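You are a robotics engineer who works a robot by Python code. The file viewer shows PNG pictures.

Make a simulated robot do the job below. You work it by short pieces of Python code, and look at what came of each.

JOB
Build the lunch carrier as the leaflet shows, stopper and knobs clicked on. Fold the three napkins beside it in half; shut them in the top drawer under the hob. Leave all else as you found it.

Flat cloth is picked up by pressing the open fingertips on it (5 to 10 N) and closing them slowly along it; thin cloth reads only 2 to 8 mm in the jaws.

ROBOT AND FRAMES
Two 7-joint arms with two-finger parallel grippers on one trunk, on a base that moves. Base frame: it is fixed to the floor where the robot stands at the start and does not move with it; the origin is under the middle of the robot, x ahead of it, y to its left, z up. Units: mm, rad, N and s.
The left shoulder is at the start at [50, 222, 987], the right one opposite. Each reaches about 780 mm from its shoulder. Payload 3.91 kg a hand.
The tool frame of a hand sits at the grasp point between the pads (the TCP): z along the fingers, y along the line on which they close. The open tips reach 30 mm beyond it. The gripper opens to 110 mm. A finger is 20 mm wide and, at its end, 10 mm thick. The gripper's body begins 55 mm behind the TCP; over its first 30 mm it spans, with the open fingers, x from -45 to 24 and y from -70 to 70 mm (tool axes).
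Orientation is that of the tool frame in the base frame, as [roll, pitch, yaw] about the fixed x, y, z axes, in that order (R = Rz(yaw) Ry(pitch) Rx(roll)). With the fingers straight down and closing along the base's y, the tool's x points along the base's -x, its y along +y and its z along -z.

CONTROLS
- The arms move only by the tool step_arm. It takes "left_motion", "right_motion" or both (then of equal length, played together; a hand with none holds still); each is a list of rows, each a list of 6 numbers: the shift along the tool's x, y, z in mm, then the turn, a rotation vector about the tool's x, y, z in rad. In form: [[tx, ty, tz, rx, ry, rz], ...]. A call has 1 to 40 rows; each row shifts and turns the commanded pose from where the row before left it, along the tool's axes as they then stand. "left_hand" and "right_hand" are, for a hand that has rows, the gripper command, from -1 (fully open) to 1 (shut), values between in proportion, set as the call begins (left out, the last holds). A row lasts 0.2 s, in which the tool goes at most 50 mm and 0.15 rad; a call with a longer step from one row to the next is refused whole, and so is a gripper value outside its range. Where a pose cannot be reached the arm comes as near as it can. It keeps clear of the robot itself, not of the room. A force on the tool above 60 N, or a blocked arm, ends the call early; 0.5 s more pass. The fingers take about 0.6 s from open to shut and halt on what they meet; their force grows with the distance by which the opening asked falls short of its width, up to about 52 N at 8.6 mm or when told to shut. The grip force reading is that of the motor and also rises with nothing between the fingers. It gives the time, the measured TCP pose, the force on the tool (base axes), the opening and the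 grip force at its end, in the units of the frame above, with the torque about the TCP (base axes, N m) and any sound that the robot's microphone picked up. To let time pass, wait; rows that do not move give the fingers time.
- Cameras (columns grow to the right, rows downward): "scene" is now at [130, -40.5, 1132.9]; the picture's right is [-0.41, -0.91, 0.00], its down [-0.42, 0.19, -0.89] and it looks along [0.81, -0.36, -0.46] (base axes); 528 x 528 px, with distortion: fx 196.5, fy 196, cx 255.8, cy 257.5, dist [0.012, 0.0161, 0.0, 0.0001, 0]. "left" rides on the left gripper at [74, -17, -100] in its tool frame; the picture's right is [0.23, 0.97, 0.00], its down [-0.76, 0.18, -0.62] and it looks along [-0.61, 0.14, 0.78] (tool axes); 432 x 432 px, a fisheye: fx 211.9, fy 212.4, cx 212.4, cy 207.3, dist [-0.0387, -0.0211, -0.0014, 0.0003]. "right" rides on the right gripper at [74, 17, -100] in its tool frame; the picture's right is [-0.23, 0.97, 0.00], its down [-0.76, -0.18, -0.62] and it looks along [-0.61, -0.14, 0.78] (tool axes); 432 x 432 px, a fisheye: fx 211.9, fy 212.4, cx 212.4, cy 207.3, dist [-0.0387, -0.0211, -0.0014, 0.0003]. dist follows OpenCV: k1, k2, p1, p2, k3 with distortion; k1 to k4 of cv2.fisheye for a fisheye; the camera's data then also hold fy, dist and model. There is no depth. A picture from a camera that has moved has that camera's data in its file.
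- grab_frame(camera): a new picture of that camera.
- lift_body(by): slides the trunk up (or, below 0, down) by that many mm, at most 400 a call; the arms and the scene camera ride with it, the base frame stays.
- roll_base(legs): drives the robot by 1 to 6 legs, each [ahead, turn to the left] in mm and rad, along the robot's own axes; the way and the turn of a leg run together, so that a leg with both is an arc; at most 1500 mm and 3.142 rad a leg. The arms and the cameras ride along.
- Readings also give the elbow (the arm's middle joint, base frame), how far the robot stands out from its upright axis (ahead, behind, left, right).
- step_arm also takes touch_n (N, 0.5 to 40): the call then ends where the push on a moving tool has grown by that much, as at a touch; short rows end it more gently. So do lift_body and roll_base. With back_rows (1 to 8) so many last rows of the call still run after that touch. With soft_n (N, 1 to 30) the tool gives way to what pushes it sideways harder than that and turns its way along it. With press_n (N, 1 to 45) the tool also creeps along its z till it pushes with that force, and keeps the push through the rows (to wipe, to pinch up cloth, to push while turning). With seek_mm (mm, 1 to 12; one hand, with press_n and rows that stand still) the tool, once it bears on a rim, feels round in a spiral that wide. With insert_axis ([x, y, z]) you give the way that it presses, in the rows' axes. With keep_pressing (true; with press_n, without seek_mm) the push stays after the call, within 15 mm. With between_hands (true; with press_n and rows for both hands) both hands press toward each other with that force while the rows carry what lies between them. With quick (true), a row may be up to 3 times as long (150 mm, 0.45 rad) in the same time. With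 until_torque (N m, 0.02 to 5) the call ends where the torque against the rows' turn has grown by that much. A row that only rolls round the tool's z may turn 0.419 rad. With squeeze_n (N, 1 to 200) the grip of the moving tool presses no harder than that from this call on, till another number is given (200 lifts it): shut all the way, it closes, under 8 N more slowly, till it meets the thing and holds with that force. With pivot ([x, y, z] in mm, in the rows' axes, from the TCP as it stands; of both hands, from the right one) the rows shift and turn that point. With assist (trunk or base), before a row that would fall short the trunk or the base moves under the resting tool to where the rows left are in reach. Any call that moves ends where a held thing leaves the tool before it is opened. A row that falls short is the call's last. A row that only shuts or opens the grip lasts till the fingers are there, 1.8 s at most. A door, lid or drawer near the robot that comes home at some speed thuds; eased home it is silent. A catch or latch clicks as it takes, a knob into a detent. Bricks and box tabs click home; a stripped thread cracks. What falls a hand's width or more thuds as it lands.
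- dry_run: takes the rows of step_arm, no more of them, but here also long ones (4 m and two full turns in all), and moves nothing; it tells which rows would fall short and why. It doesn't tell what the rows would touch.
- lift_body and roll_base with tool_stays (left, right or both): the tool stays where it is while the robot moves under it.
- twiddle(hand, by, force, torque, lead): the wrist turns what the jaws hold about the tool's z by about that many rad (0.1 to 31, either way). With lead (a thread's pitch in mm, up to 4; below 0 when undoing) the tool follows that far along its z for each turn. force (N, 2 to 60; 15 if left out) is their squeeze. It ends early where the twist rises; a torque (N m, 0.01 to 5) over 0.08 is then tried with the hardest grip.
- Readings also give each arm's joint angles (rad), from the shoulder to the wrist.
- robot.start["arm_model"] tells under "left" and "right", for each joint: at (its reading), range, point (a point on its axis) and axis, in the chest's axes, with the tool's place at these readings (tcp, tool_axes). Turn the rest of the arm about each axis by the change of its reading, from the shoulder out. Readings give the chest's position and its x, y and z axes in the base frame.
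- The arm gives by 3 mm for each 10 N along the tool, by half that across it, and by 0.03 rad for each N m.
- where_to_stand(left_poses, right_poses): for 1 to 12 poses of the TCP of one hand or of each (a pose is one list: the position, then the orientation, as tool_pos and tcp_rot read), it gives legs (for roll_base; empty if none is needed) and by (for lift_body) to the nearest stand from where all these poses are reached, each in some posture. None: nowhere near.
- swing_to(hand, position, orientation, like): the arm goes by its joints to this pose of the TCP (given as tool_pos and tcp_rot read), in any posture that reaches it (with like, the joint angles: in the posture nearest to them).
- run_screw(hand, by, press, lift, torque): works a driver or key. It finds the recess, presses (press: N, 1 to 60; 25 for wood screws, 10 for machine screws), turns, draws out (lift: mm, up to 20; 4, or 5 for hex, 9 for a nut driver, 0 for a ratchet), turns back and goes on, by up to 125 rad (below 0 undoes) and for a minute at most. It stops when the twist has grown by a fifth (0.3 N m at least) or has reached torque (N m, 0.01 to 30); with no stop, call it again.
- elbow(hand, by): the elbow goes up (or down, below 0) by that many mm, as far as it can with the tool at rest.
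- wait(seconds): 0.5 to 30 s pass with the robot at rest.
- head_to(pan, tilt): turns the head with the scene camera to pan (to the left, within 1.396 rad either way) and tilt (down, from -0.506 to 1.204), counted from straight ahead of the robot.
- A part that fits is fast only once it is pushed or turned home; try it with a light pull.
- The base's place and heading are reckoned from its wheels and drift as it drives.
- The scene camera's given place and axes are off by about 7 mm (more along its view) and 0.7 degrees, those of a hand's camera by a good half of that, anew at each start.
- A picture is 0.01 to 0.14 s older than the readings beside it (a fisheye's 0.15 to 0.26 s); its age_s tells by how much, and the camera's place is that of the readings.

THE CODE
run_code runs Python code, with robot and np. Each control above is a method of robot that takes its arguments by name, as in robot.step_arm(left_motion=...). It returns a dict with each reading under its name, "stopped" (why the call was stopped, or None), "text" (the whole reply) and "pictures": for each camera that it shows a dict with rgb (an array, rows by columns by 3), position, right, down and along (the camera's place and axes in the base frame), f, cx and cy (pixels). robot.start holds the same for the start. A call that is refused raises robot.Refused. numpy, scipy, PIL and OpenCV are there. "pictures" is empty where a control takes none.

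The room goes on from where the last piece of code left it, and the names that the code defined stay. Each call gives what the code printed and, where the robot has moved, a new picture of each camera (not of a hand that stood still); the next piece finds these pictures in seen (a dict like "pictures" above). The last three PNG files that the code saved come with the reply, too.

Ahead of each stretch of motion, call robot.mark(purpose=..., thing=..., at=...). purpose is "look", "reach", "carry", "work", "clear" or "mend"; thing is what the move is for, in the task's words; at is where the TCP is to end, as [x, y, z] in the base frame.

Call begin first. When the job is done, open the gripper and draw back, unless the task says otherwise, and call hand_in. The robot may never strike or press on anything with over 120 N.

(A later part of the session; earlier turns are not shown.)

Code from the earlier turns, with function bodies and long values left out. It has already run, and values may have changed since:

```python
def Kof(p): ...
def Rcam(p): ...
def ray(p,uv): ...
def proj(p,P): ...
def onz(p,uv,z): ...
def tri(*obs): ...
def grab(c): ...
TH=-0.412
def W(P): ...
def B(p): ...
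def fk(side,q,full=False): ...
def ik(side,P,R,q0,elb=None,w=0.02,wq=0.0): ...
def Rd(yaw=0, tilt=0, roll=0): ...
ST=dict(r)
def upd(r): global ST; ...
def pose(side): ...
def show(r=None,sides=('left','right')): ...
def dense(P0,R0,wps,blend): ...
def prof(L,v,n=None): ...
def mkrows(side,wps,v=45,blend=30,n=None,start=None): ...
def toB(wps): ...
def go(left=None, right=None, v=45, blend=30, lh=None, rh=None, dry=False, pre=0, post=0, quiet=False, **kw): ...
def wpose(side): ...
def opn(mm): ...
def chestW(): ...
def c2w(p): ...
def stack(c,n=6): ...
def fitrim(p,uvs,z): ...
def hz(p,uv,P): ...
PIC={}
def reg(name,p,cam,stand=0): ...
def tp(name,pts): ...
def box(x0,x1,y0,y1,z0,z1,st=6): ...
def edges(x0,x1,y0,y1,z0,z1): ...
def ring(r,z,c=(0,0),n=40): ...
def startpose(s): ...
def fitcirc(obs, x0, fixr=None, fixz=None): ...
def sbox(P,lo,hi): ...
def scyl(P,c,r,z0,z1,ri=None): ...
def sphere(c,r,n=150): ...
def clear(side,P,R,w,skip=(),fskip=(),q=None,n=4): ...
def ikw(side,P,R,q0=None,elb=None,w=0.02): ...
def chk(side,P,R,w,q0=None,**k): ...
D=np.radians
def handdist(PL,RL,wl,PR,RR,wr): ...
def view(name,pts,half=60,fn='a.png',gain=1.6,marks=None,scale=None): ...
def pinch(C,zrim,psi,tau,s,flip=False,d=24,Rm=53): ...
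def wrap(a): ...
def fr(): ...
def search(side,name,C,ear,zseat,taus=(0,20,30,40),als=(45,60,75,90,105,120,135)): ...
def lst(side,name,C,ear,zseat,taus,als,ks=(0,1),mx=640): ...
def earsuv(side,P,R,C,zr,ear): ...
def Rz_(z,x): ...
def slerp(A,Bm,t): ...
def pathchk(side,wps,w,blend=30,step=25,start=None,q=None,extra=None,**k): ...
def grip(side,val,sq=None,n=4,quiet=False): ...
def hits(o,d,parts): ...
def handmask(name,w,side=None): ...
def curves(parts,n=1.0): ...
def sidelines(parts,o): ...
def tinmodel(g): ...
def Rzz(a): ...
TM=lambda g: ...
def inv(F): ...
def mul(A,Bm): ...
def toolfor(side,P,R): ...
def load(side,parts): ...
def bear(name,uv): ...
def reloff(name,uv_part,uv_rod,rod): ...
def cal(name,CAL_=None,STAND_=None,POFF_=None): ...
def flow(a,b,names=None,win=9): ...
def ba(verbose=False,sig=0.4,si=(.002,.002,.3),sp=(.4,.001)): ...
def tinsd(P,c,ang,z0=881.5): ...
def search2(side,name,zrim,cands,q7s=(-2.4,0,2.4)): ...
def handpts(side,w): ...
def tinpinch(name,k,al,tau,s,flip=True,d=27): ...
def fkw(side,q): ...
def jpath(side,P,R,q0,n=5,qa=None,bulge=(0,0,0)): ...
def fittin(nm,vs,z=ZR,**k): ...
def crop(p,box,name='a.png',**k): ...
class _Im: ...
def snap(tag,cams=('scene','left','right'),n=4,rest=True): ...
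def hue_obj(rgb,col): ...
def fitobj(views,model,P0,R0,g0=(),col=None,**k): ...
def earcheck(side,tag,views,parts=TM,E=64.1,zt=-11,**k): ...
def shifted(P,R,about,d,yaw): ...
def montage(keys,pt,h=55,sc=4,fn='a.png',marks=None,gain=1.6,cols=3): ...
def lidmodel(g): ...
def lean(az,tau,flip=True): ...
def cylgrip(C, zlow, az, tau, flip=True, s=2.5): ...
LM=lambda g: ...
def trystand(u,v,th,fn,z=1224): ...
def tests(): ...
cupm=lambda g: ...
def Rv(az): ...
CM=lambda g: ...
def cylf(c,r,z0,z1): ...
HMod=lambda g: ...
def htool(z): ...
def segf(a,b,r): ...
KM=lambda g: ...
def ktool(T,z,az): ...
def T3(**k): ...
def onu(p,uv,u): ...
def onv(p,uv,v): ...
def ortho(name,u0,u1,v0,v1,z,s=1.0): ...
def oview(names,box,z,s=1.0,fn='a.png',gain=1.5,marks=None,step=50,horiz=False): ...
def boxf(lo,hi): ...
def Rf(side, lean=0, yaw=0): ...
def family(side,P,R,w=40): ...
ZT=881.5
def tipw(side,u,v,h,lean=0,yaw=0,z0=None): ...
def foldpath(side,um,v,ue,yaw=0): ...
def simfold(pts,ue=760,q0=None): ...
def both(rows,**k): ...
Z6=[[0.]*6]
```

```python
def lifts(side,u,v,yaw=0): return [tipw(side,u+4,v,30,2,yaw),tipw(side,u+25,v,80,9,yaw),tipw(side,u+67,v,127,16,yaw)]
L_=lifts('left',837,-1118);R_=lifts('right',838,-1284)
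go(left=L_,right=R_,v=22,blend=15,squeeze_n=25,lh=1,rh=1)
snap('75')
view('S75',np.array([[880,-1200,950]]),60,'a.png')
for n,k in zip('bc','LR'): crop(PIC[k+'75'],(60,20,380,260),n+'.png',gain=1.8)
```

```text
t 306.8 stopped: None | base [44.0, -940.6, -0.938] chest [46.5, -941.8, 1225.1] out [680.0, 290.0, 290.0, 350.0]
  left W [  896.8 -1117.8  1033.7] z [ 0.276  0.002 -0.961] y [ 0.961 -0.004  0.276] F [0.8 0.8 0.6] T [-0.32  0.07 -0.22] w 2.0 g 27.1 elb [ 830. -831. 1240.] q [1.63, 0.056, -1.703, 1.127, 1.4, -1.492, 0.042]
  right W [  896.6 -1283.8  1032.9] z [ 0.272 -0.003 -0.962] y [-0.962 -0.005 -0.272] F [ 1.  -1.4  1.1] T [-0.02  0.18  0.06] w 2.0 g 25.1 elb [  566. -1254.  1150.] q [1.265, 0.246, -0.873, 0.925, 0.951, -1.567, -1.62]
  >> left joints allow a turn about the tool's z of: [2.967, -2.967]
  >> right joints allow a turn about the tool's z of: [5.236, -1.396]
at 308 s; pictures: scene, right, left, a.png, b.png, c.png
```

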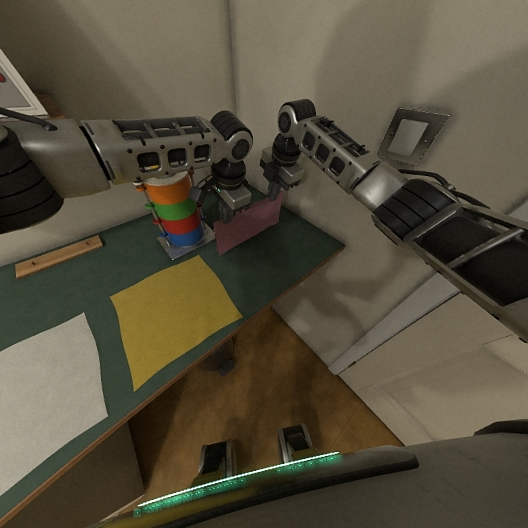

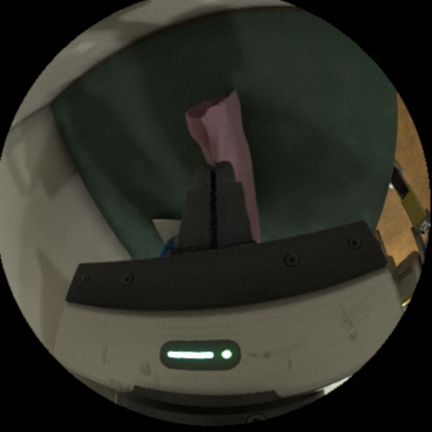

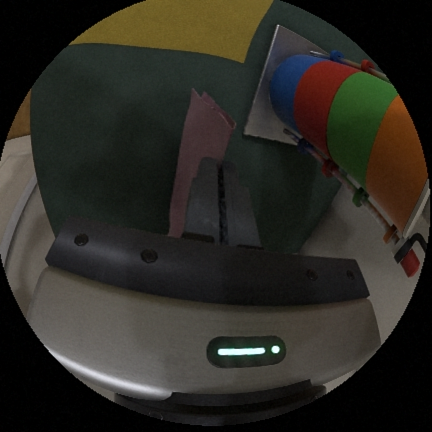

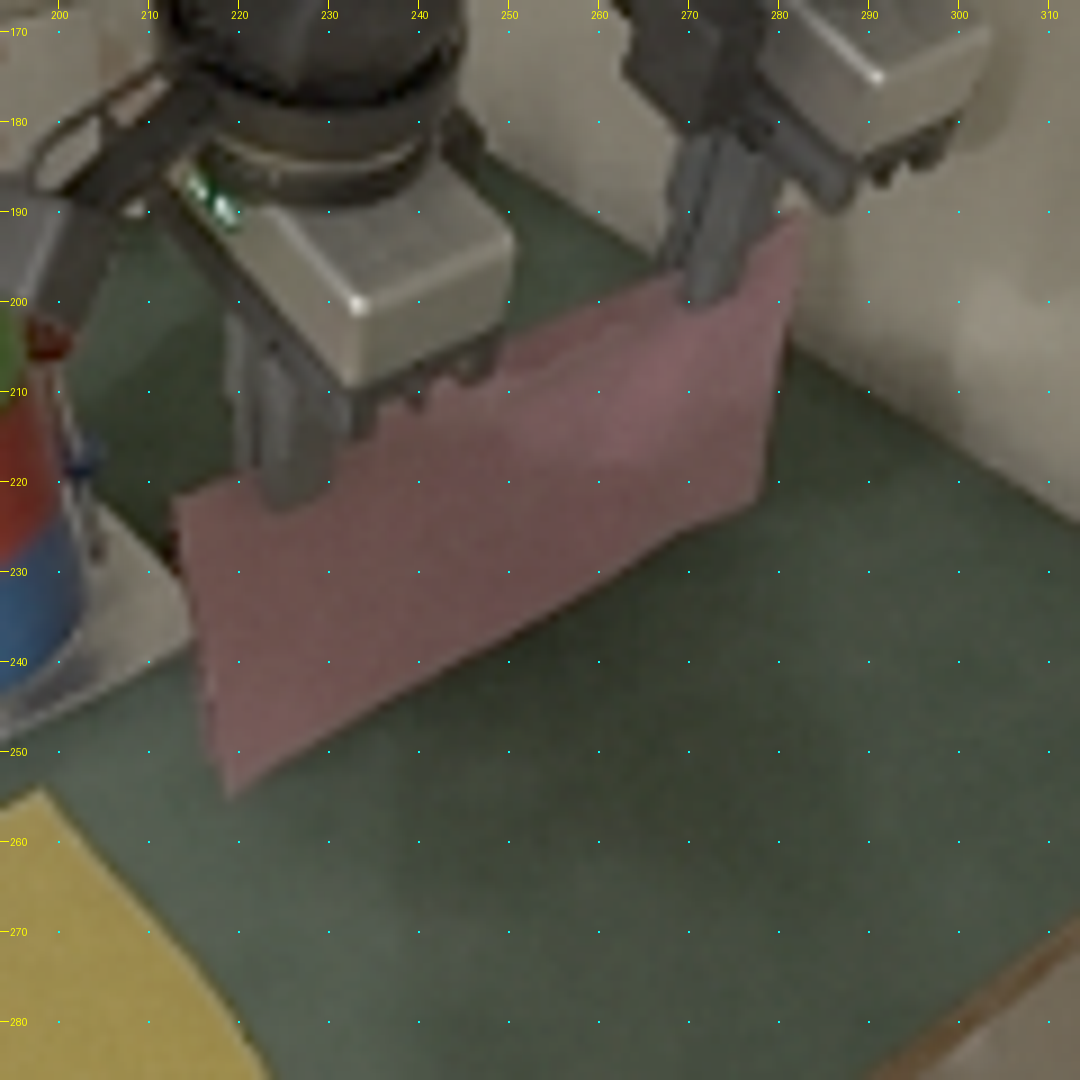

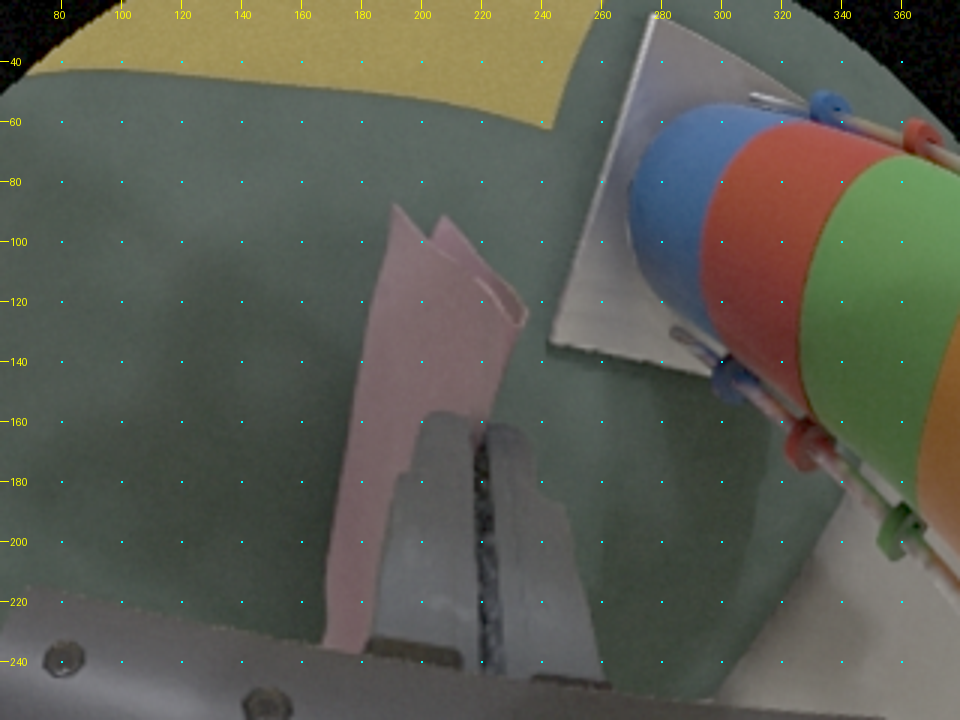

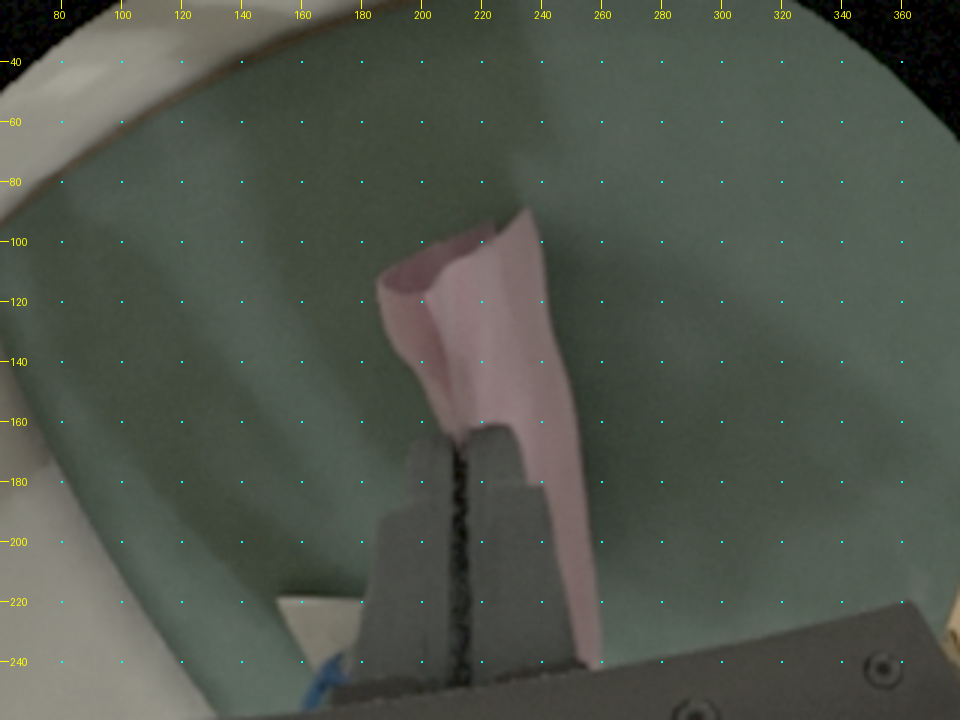

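```python
print(T3(S75=(218.8,255.6),L75=(191,87)),T3(S75=(277.8,222),R75=(235.5,89)),T3(S75=(212.7,221.5),L75=(234.5,125)))
for s in('left','right'):
    P,R=wpose(s);print(P+30*R[:,2])
```

```text
(array([  901.1  , -1077.424,   891.753]), [0.1, 0.2]) (array([  902.31 , -1326.351,   891.705]), [0.2, 0.5]) (array([  901.42 , -1079.83 ,  1020.199]), [0.7, 3.2])
[  904.755 -1117.99   1004.649]
[  904.681 -1283.909  1004.132]
at 308 s; pictures: none, as the robot has not moved
```

```python
def lays(side,u,v,yaw=0,z0=None,ln=30,he=9):
    d=Rzz(D(yaw))@np.array([1.,0,0])
    return [tipw(side,u+s*d[0],v+s*d[1],h,l*ln/30,yaw,z0) for s,h,l in [(130,109,18),(100,93,21),(65,63,25),(30,30,28),(10,13,30),(0,he,30)]]
L_=lays('left',758,-1118);R_=lays('right',758,-1284)
for s,a in (('left',L_),('right',R_)): pathchk(s,a,3,step=15,blend=12,fskip=('table',))
t=go(left=L_,right=R_,dry=True,v=18,blend=12)
if 'every row' in t:
    go(left=L_,right=R_,v=18,blend=12)
    snap('76')
    oview(['S76','R76','L76'],(680,1000,-1380,-1040),883,1.15,horiz=True)
    for n,k in zip('bc','LR'): crop(PIC[k+'76'],(60,60,380,260),n+'.png',gain=1.8)
```

```text
left len 198 ikerr 0 qend [ 1.46 -0.19 -1.95  1.43  1.08 -1.53  0.7 ] limit margin [1.34 0.22 0.62 1.08 1.46 0.48 2.31] elb [ 785. -886. 1185.] 
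    [((51.4, 0.0), ('body', 'carrier')), ((53.6, 0.0), ('body', 'lid')), ((53.6, 0.98), ('body', 'table')), ((54.2, 0.0), ('body', 'orange')), ((75.2, 0.0), ('body', 'green'))]
right len 198 ikerr 0 qend [ 0.6   0.81 -0.75  1.79  0.9  -1.18 -1.42] limit margin [1.7  0.65 1.69 0.73 1.91 0.44 1.38] elb [  361. -1306.  1055.] 
    [((29.3, 0.15), ('cam', 'side')), ((51.1, 0.3), ('cam', 'switch')), ((53.6, 0.98), ('body', 'table')), ((56.3, 0.99), ('elbow', 'side')), ((74.2, 0.53), ('wrist', 'switch'))]
dry 13 every row is in reach
t 311.0 stopped: None | base [44.0, -940.7, -0.938] chest [46.2, -941.9, 1225.1] out [530.0, 290.0, 290.0, 500.0]
  left W [  742.4 -1118.6   917.2] z [ 0.494  0.001 -0.87 ] y [0.869 0.006 0.494] F [ 2.7 -0.4  0.7] T [0.17 0.35 0.09] w 2.0 g 26.7 elb [ 785. -886. 1185.] q [1.456, -0.185, -1.939, 1.426, 1.086, -1.529, 0.695]
  right W [  743.  -1283.2   916.1] z [ 0.502  0.    -0.865] y [-0.865  0.004 -0.502] F [ 1.8 -3.1 -0.7] T [0.27 0.1  0.27] w 2.0 g 25.0 elb [  361. -1306.  1055.] q [0.593, 0.806, -0.745, 1.789, 0.897, -1.18, -1.419]
  >> left joints allow a turn about the tool's z of: [3.665, -3.142]
  >> right joints allow a turn about the tool's z of: [4.712, -1.745]
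at 312 s; pictures: scene, right, left, a.png, b.png, c.png
```

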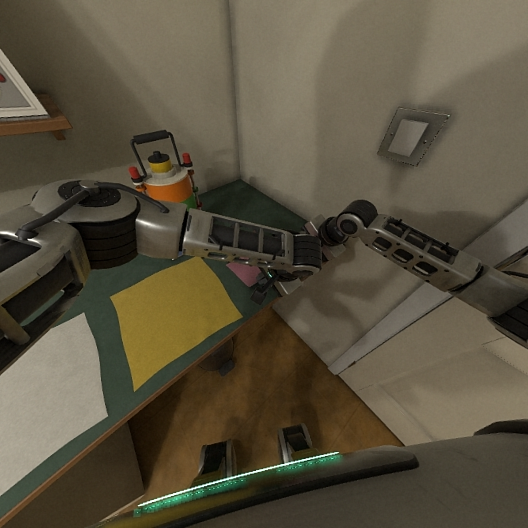

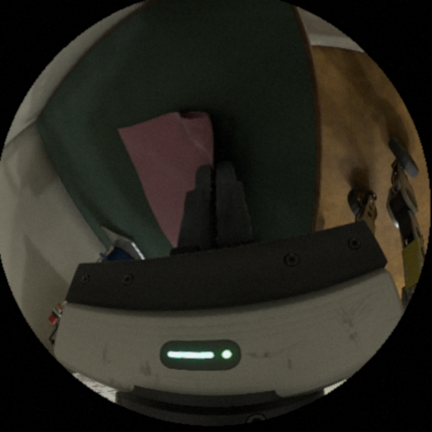

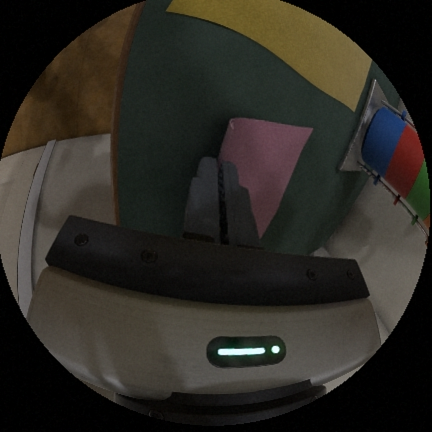

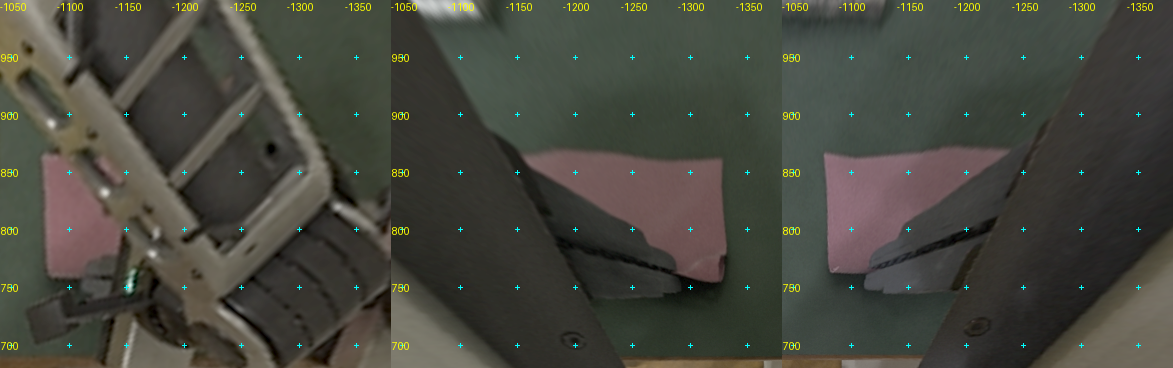

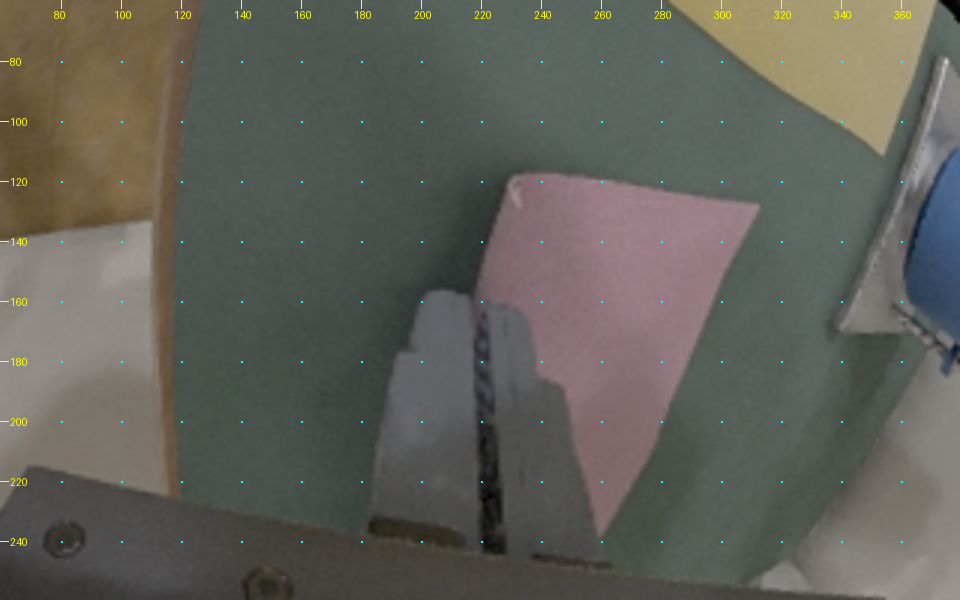

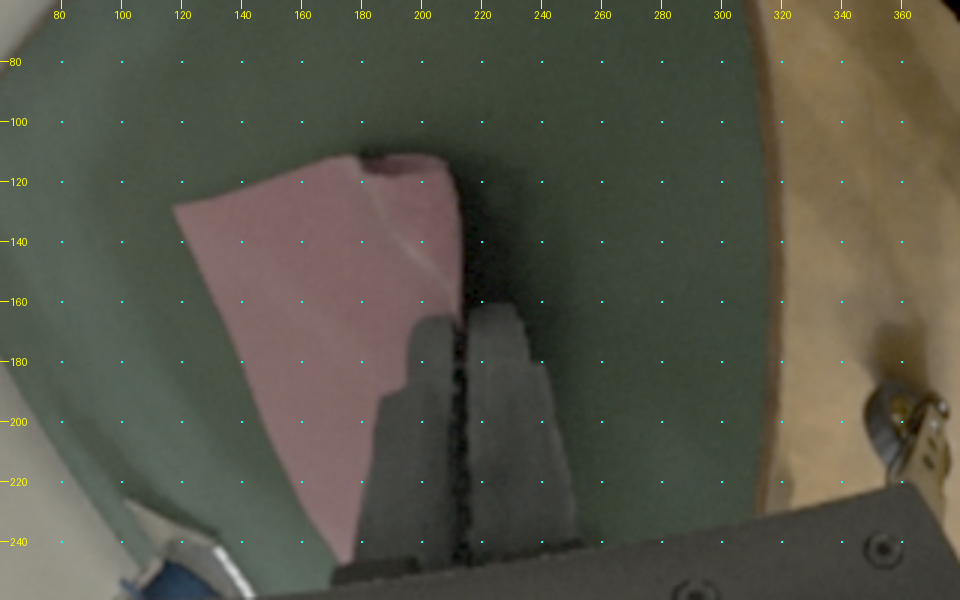

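```python
def rel(side,u,v,yaw=0,z0=None,ln=30):
    d=Rzz(D(yaw))@np.array([1.,0,0])
    return [tipw(side,u+s*d[0],v+s*d[1],h,l*ln/30,yaw,z0) for s,h,l in [(-8,12,30),(-24,16,29),(-30,50,24)]]
robot.mark(purpose='clear',thing='pink napkin',at=list(B([720,-1118,960])))
go(left=rel('left',758,-1118),right=rel('right',758,-1284),v=14,blend=6,lh=opn(20),rh=opn(20),pre=2)
snap('77')
oview(['S77','R77','L77'],(680,1000,-1380,-1040),883,1.15,horiz=True)
for n,k in zip('bc','LR'): crop(PIC[k+'77'],(60,60,380,260),n+'.png',gain=1.8)
```

```text
t 313.8 stopped: None | base [44.0, -940.7, -0.938] chest [46.5, -941.8, 1225.1] out [520.0, 290.0, 290.0, 520.0]
  left W [  715.6 -1118.    958.9] z [ 0.408  0.005 -0.913] y [0.913 0.    0.408] F [-0.7 -0.5 -0.1] T [ 0.05 -0.03 -0.2 ] w 20.0 g 0.1 elb [ 790. -884. 1200.] q [1.503, -0.166, -1.813, 1.506, 1.185, -1.6, 0.681]
  right W [  716.  -1284.5   959.1] z [ 0.406  0.004 -0.914] y [-0.914  0.003 -0.406] F [ 0.5 -2.1 -0.6] T [-0.03 -0.    0.02] w 20.0 g 0.1 elb [  358. -1320.  1077.] q [0.674, 0.874, -0.721, 1.885, 1.014, -1.386, -1.382]
  >> left joints allow a turn about the tool's z of: [3.665, -2.618]
  >> right joints allow a turn about the tool's z of: [5.585, -1.745]
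at 314 s; pictures: scene, right, left, a.png, b.png, c.png
```

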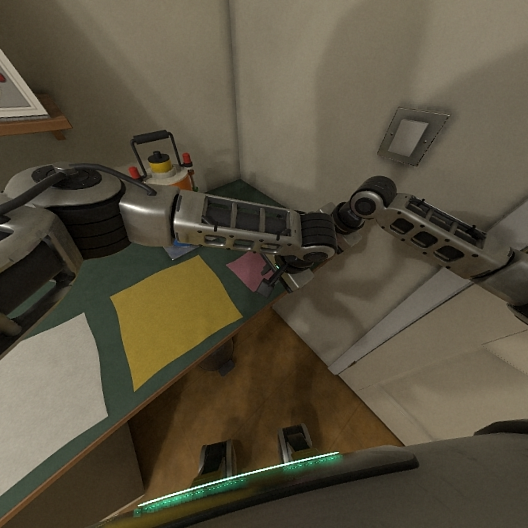

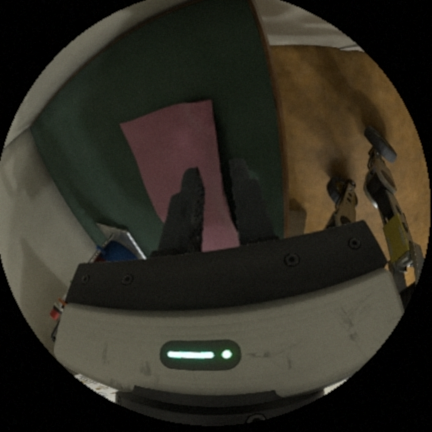

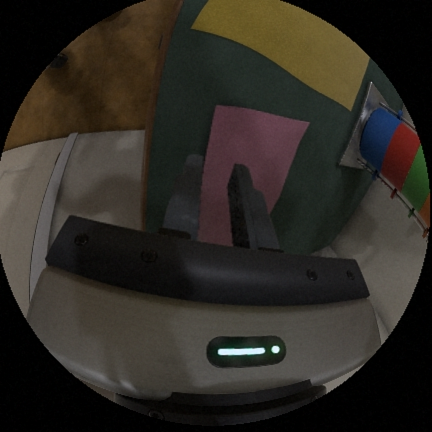

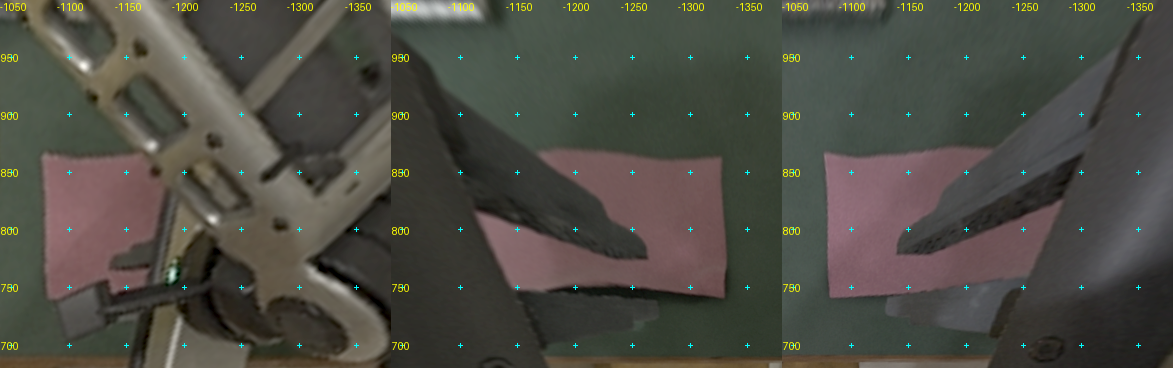

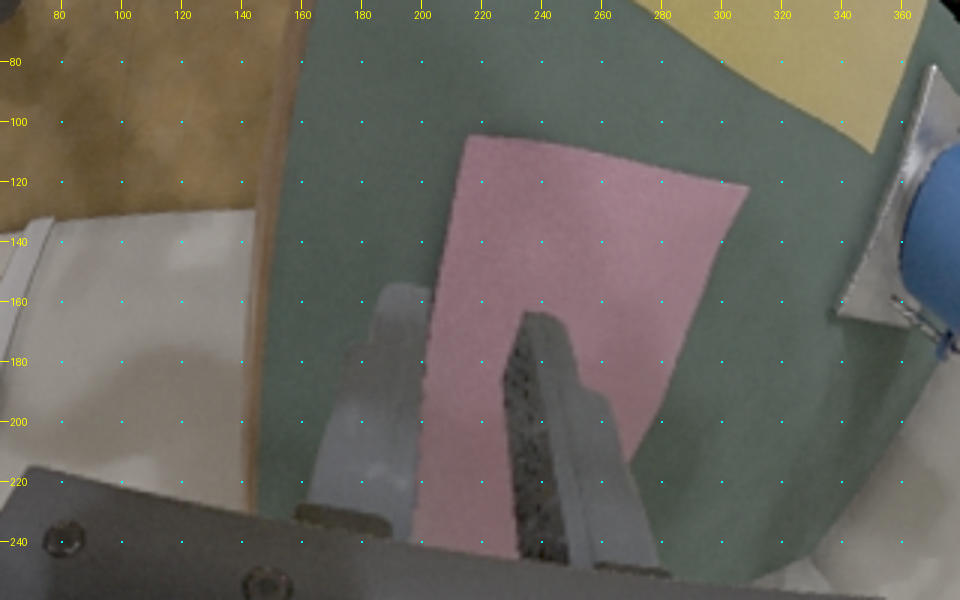

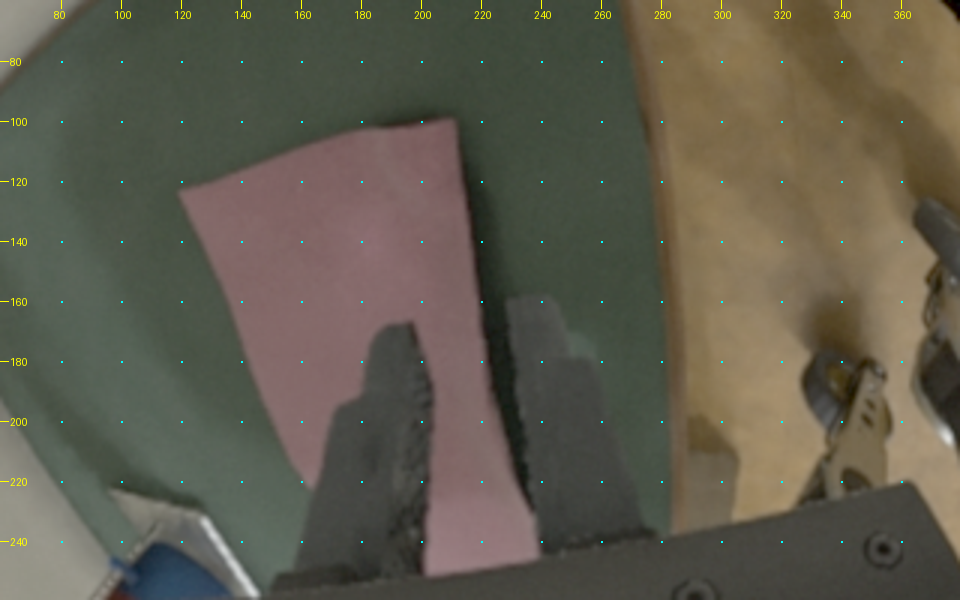

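```python
def baseW():
    b=ST['robot x, y, heading'];return W([b[0],b[1],0]),b[2]-TH
def pre(PR,dth):
    c,_=baseW();Rz=Rzz(-dth);return c+Rz@(PR[0]-c),Rz@PR[1]
print(baseW())
yl=(843.5,-820);yr=(834,-992);YW=-3
dth=0.41
L_=[pre(tipw('left',*yl,55,0,YW),dth)];R_=[pre(tipw('right',*yr,55,0,YW),dth)]
for s,a in (('left',L_),('right',R_)): q=pathchk(s,a,50,step=15)
t=go(left=L_,right=R_,dry=True)
if 'every row' in t:
    robot.mark(purpose='reach',thing='yellow napkin',at=list(B([843,-820,912])))
    go(left=L_,right=R_,v=45,lh=opn(50),rh=opn(50))
    r=upd(robot.roll_base(legs=[[0,dth]]));show(r)
    snap('78');print(baseW())
    oview(['S78','R78','L78'],(680,1000,-1080,-740),882,1.15,horiz=True,marks=[wpose('left')[0],wpose('right')[0]])
```

```text
(array([ 417.015, -844.364,    0.   ]), -0.526)
left len 208 ikerr 0 qend [ 1.51  0.48 -1.72  1.77  1.48 -1.4  -0.21] limit margin [1.45 0.24 0.75 0.74 1.38 0.41 2.32] elb [ 871. -713. 1206.] 
    [((35.0, 0.0), ('fing', 'table')), ((77.5, 1.0), ('elbow', 'leaflet')), ((97.6, 1.0), ('fore', 'leaflet')), ((101.9, 1.0), ('body', 'carrier')), ((109.9, 0.07), ('body', 'table'))]
right len 206 ikerr 0 qend [ 0.87  0.38 -0.89  1.75  0.94 -1.98 -0.62] limit margin [1.82 0.78 1.68 0.61 1.85 0.02 1.62] elb [  495. -1256.  1052.] 
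    [((28.3, 0.0), ('cam', 'side')), ((35.2, 0.0), ('fing', 'table')), ((42.4, 0.0), ('elbow', 'side')), ((62.9, 0.0), ('fore', 'side')), ((128.0, 0.66), ('body', 'table'))]
dry 6 every row is in reach
t 316.0 stopped: None | base [44.0, -940.7, -0.938] chest [46.2, -941.9, 1224.5] out [490.0, 290.0, 400.0, 410.0]
  left W [ 818.2 -992.   966.5] z [-0.001 -0.002 -1.   ] y [ 0.895 -0.446 -0.   ] F [ 0.7 -1.4  0.7] T [ 0.17  0.05 -0.02] w 49.9 g 0.1 elb [ 871. -713. 1208.] q [1.522, 0.48, -1.735, 1.766, 1.491, -1.395, -0.206]
  right W [  740.2 -1145.3   966.1] z [ 0.001 -0.003 -1.   ] y [-0.895  0.446 -0.002] F [ 2.  -2.6 -1.2] T [0.26 0.15 0.01] w 49.9 g 0.2 elb [  496. -1280.  1083.] q [0.995, 0.456, -1.065, 1.759, 1.086, -1.861, -0.539]
  >> left joints allow a turn about the tool's z of: [2.793, -3.142]
  >> right joints allow a turn about the tool's z of: [3.665, -2.443]
t 317.7 stopped: None | base [43.0, -941.2, -0.53] chest [46.1, -942.2, 1224.5] out [490.0, 290.0, 400.0, 410.0]
  left W [ 844.  -820.6  966.3] z [ 0.002 -0.    -1.   ] y [ 0.999 -0.051  0.002] F [ 1.9 -0.9  0.6] T [0.02 0.29 0.05] w 49.9 g 0.1 elb [ 781. -543. 1208.] q [1.522, 0.48, -1.735, 1.766, 1.491, -1.395, -0.204]
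  right W [ 833.7 -993.2  965.9] z [ 0.003 -0.002 -1.   ] y [-0.999  0.05  -0.004] F [ 0.7 -1.6 -0.8] T [0.26 0.06 0.01] w 49.9 g 0.1 elb [  663. -1214.  1083.] q [0.993, 0.457, -1.063, 1.759, 1.086, -1.861, -0.543]
(array([ 416.259, -845.131,    0.   ]), -0.11800000000000005)
at 318 s; pictures: scene, right, left, a.png
```

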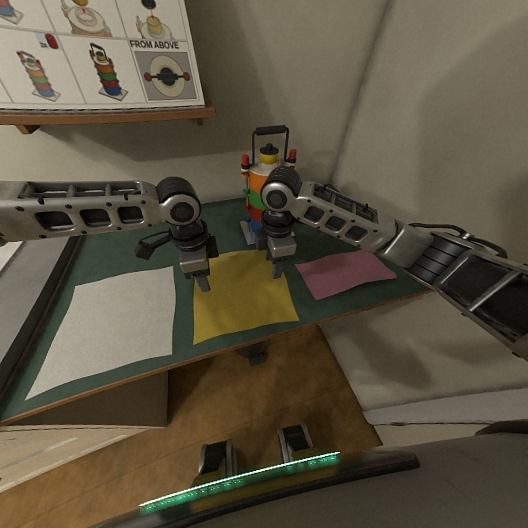

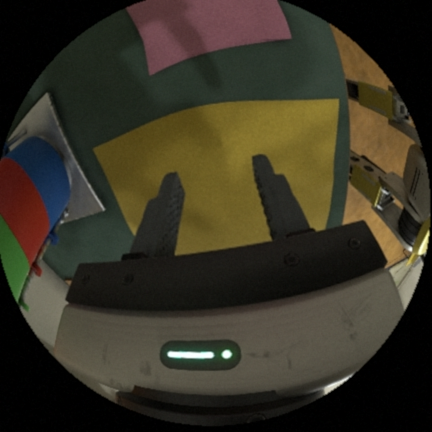

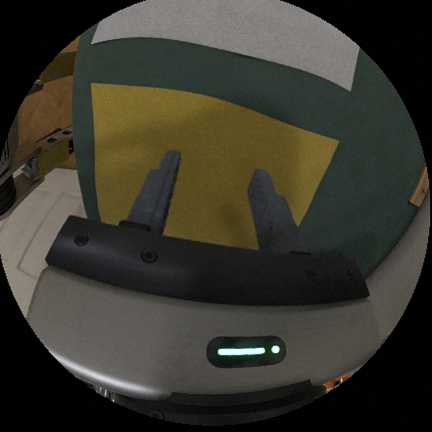

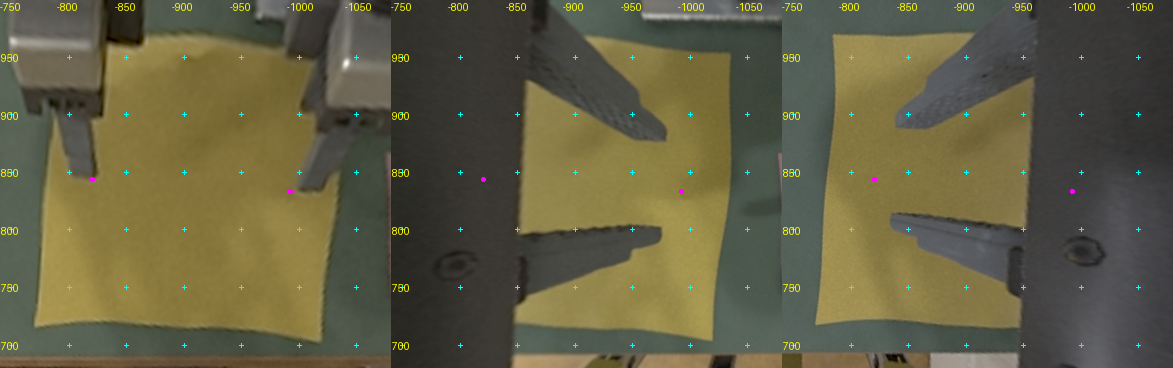

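```python
def pinch(pl,pr,yaw,thing,purpose='work',z0=None,op=None,h0=3):
    robot.mark(purpose=purpose,thing=thing,at=list(B([pl[0],pl[1],(z0 or ZT)+30])))
    go(left=[tipw('left',*pl,h0+10,0,yaw,z0),tipw('left',*pl,h0,0,yaw,z0)],right=[tipw('right',*pr,h0+10,0,yaw,z0),tipw('right',*pr,h0,0,yaw,z0)],v=20,blend=3,quiet=True,**({} if op is None else dict(lh=opn(op),rh=opn(op))))
    both(Z6*4,press_n=8)
    both(Z6*6,press_n=8,left_hand=1,right_hand=1,squeeze_n=7.5)
yl=(845,-819);yr=(832.8,-991);YW=-3.8
pinch(yl,yr,YW,'yellow napkin (fold)')
snap('79')
oview(['S79','R79','L79'],(680,1000,-1080,-740),882,1.15,horiz=True,marks=[wpose('left')[0],wpose('right')[0]])
```

```text
t 320.4 stopped: None | base [43.0, -941.1, -0.53] chest [45.5, -941.3, 1224.2] out [480.0, 290.0, 400.0, 410.0]
  left W [ 844.1 -819.6  911.1] z [ 0.002 -0.    -1.   ] y [ 0.998 -0.065  0.002] F [-1.8  2.3  7.3] T [-0.04  0.23 -0.07] w 49.9 g 0.1 elb [ 779. -550. 1179.] q [1.422, 0.454, -1.792, 1.702, 1.395, -1.307, -0.232]
  right W [ 832.9 -991.2  910.9] z [-0.  0. -1.] y [-0.998  0.066  0.   ] F [ 2.6 -1.5  6.9] T [0.11 0.37 0.01] w 49.9 g 0.1 elb [  655. -1216.  1072.] q [0.955, 0.471, -1.178, 1.695, 1.04, -1.705, -0.546]
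  >> left joints allow a turn about the tool's z of: [2.793, -3.316]
  >> right joints allow a turn about the tool's z of: [3.84, -2.618]
t 325.2 stopped: None | base [43.0, -941.1, -0.53] chest [45.7, -941.2, 1224.1] out [480.0, 290.0, 400.0, 410.0]
  left W [ 845.  -819.6  910.9] z [ 0.005 -0.002 -1.   ] y [ 0.998 -0.068  0.006] F [1.1 1.5 7.9] T [-0.11 -0.18 -0.27] w 2.0 g 6.5 elb [ 779. -549. 1178.] q [1.421, 0.456, -1.789, 1.702, 1.389, -1.307, -0.234]
  right W [ 832.6 -990.6  910.9] z [ 0.004  0.002 -1.   ] y [-0.998  0.064 -0.004] F [ 1.5 -0.4  8. ] T [0.06 0.14 0.09] w 2.0 g 28.6 elb [  654. -1217.  1072.] q [0.953, 0.473, -1.178, 1.7, 1.038, -1.702, -0.545]
  >> left joints allow a turn about the tool's z of: [2.793, -3.316]
  >> right joints allow a turn about the tool's z of: [3.84, -2.618]
at 326 s; pictures: scene, right, left, a.png
```

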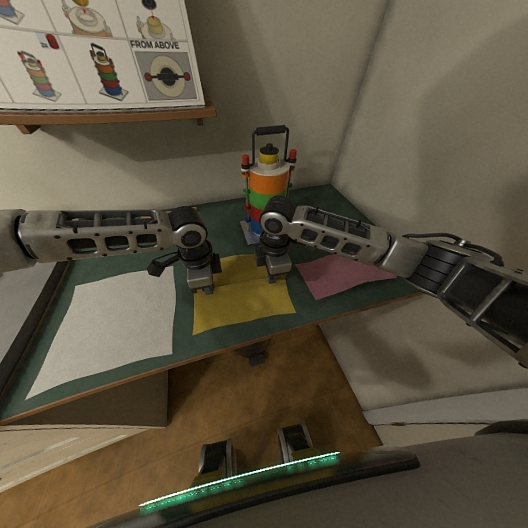

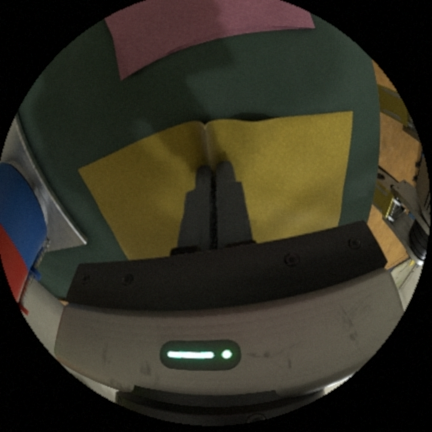

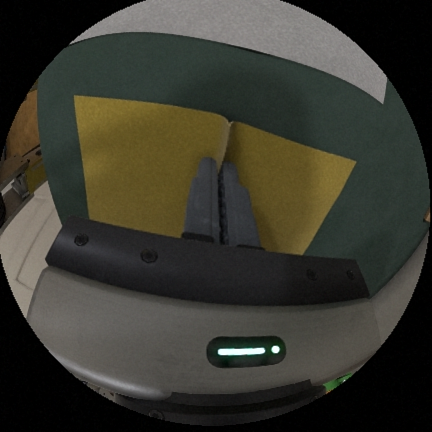

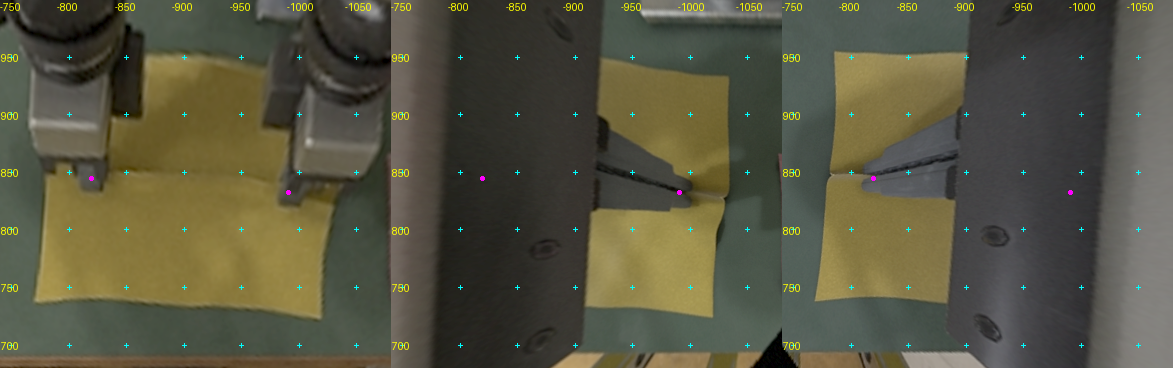

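```python
def lifts2(side,p,ut,vt,yaw,ht=126):
    return [tipw(side,p[0]+(ut-p[0])*f,p[1]+(vt-p[1])*f,h,l,yaw*(1-f)) for f,h,l in ((.06,30,2),(.4,80,9),(1,ht,16))]
L_=lifts2('left',yl,903,-819,YW);R_=lifts2('right',yr,903,-990.5,YW)
for s,a in (('left',L_),('right',R_)): pathchk(s,a,3,step=15,blend=12,skip=('table',))
go(left=L_,right=R_,v=22,blend=15,squeeze_n=25,lh=1,rh=1)
snap('80')
for n,k in zip('bc','LR'): crop(PIC[k+'80'],(60,20,380,260),n+'.png',gain=1.8)
L_=lays('left',758,-819,ln=26);R_=lays('right',758,-990.5,ln=26)
for s,a in (('left',L_),('right',R_)): pathchk(s,a,3,step=15,blend=12,fskip=('table',))
t=go(left=L_+rel('left',758,-819,ln=26),right=R_+rel('right',758,-990.5,ln=26),dry=True,v=18,blend=12)
```

```text
left len 140 ikerr 0 qend [ 1.66  0.49 -1.7   1.8   1.35 -1.43 -0.12] limit margin [1.31 0.86 0.78 0.69 1.46 0.57 2.77] elb [ 778. -539. 1246.] 
    [((86.3, 0.99), ('body', 'leaflet')), ((94.4, 0.32), ('wrist', 'leaflet')), ((98.6, 0.21), ('fore', 'leaflet')), ((107.6, 0.99), ('cam', 'leaflet')), ((144.6, 0.0), ('elbow', 'leaflet'))]
right len 146 ikerr 0 qend [ 1.18  0.45 -1.09  1.74  1.02 -1.76 -0.61] limit margin [1.79 0.85 1.39 0.72 1.81 0.23 2.4 ] elb [  685. -1215.  1128.] 
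    [((44.6, 0.99), ('body', 'carrier')), ((47.1, 0.99), ('body', 'lid')), ((47.8, 0.99), ('body', 'orange')), ((68.6, 0.82), ('body', 'green')), ((87.4, 0.31), ('body', 'red'))]
t 327.8 stopped: None | base [43.0, -941.1, -0.53] chest [46.4, -941.9, 1223.6] out [530.0, 290.0, 400.0, 400.0]
  left W [ 895.  -818.6 1032.9] z [ 0.269  0.003 -0.963] y [0.963 0.002 0.269] F [ 0.1 -0.7 -2.5] T [-0.13 -0.15 -0.18] w 2.0 g 25.2 elb [ 779. -539. 1244.] q [1.653, 0.494, -1.696, 1.796, 1.351, -1.435, -0.124]
  right W [ 895.5 -991.1 1033. ] z [ 0.27   0.002 -0.963] y [-0.963  0.001 -0.27 ] F [ 0.6 -0.1 -0.3] T [0.07 0.05 0.05] w 2.0 g 28.6 elb [  685. -1215.  1127.] q [1.178, 0.454, -1.093, 1.737, 1.018, -1.756, -0.607]
  >> left joints allow a turn about the tool's z of: [2.793, -3.142]
  >> right joints allow a turn about the tool's z of: [3.84, -2.443]
left len 195 ikerr 0 qend [ 1.39  0.39 -1.97  2.26  0.74 -1.56  0.56] limit margin [1.31 0.79 0.59 0.25 1.51 0.44 2.44] elb [ 782. -568. 1166.] 
    [((59.0, 0.99), ('body', 'table')), ((88.0, 0.0), ('body', 'leaflet')), ((96.7, 0.99), ('cam', 'table')), ((107.4, 0.0), ('cam', 'leaflet')), ((117.1, 0.0), ('wrist', 'leaflet'))]
right len 195 ikerr 0 qend [ 0.78  0.71 -1.35  2.32  0.47 -1.62 -0.24] limit margin [1.79 0.86 1.21 0.19 1.85 0.25 2.4 ] elb [  591. -1269.  1057.] 
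    [((43.8, 0.0), ('body', 'carrier')), ((46.2, 0.0), ('body', 'lid')), ((46.8, 0.0), ('body', 'orange')), ((59.0, 0.99), ('body', 'table')), ((69.5, 0.0), ('body', 'green'))]
dry 16 every row is in reach
at 329 s; pictures: scene, right, left, b.png, c.png
```

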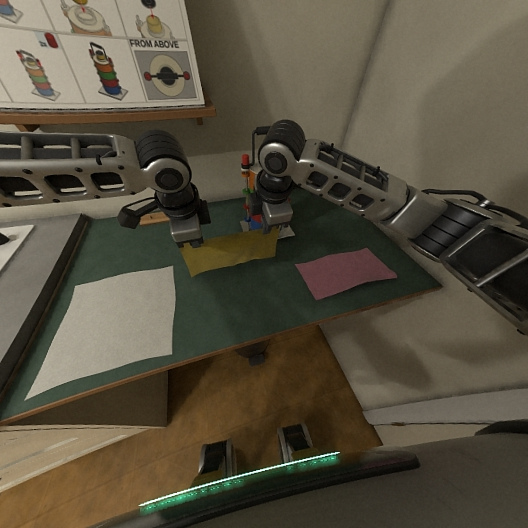

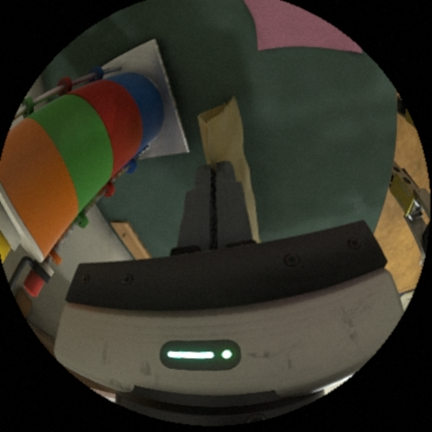

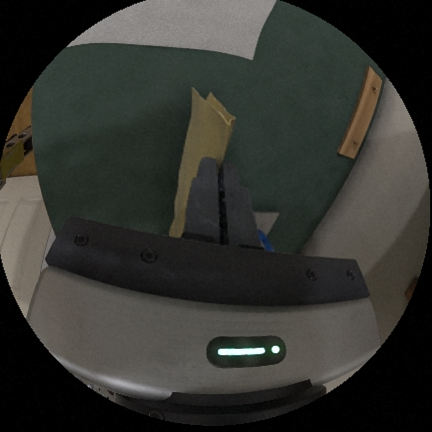

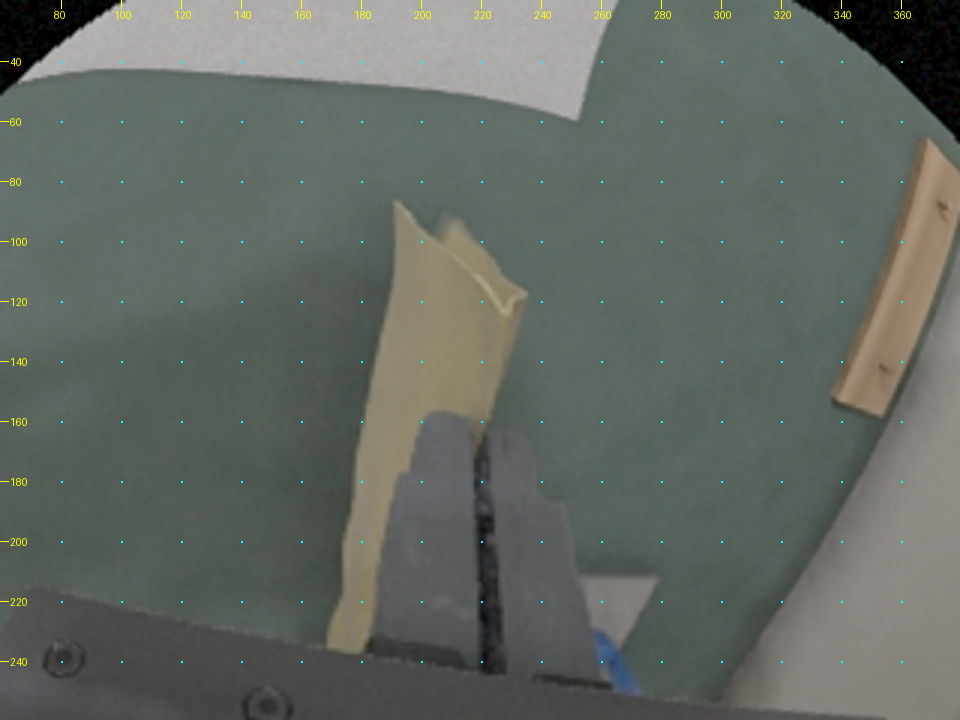

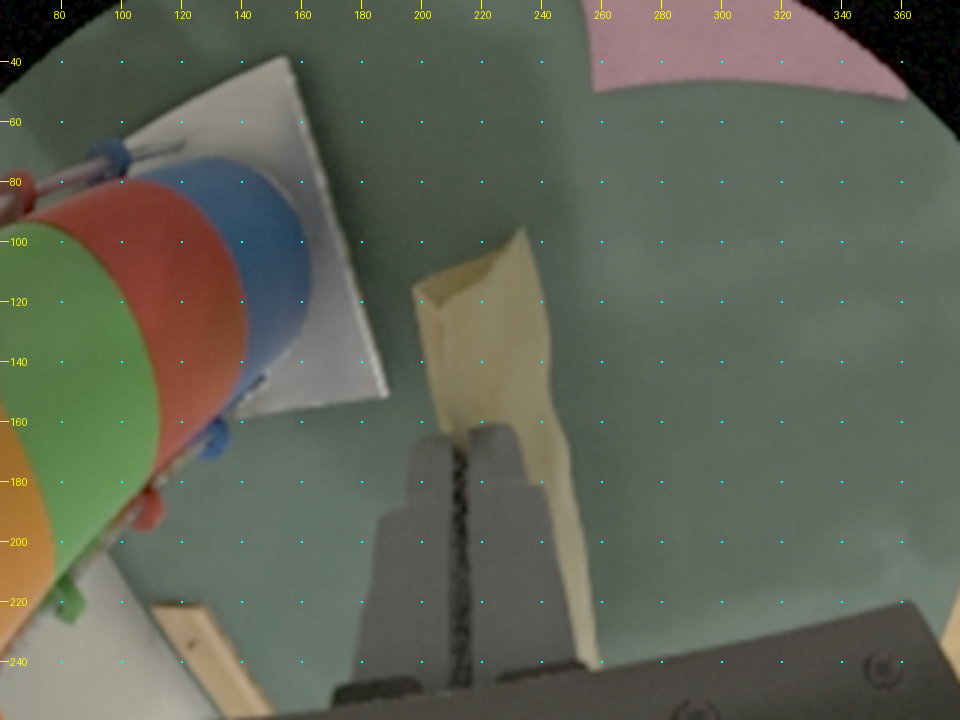

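```python
go(left=L_,right=R_,v=18,blend=12)
robot.mark(purpose='clear',thing='yellow napkin',at=list(B([720,-819,960])))
go(left=rel('left',758,-819,ln=26),right=rel('right',758,-990.5,ln=26),v=14,blend=6,lh=opn(20),rh=opn(20),pre=2)
snap('81')
oview(['S81','R81','L81'],(680,1000,-1080,-740),883,1.15,horiz=True)
for n,k in zip('bc','LR'): crop(PIC[k+'81'],(60,60,380,260),n+'.png',gain=1.8)
```

```text
t 332.8 stopped: None | base [43.0, -941.1, -0.53] chest [46.3, -941.8, 1224.5] out [400.0, 290.0, 380.0, 460.0]
  left W [ 745.4 -819.2  917. ] z [ 0.442 -0.001 -0.897] y [0.897 0.003 0.442] F [ 1.7  1.1 -0.3] T [-0.13  0.23 -0.1 ] w 2.0 g 24.9 elb [ 782. -568. 1166.] q [1.391, 0.384, -1.979, 2.258, 0.733, -1.562, 0.565]
  right W [ 745.1 -990.2  917. ] z [ 0.438 -0.004 -0.899] y [-0.899  0.002 -0.438] F [ 3.  -1.3 -0.2] T [0.12 0.27 0.23] w 2.0 g 28.9 elb [  592. -1267.  1057.] q [0.777, 0.703, -1.356, 2.32, 0.466, -1.628, -0.236]
  >> left joints allow a turn about the tool's z of: [4.189, -3.665]
  >> right joints allow a turn about the tool's z of: [3.491, -3.665]
t 335.0 stopped: None | base [43.0, -941.1, -0.53] chest [46.4, -941.7, 1224.9] out [400.0, 290.0, 380.0, 460.0]
  left W [ 717.3 -818.7  959.7] z [ 0.355 -0.001 -0.935] y [ 0.935 -0.007  0.355] F [ 0.2  0.6 -0.1] T [-0.18  0.09 -0.24] w 20.0 g 0.1 elb [ 785. -568. 1186.] q [1.452, 0.391, -1.855, 2.365, 0.949, -1.62, 0.569]
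  right W [ 717.3 -990.6  960. ] z [ 0.356  0.002 -0.935] y [-0.935 -0.005 -0.356] F [ 2.4 -1.5  0. ] T [ 0.11  0.25 -0.05] w 20.0 g 0.1 elb [  603. -1267.  1067.] q [0.831, 0.693, -1.258, 2.442, 0.684, -1.796, -0.206]
  >> left joints allow a turn about the tool's z of: [4.189, -2.793]
  >> right joints allow a turn about the tool's z of: [3.491, -3.665]
at 336 s; pictures: scene, right, left, a.png, b.png, c.png
```

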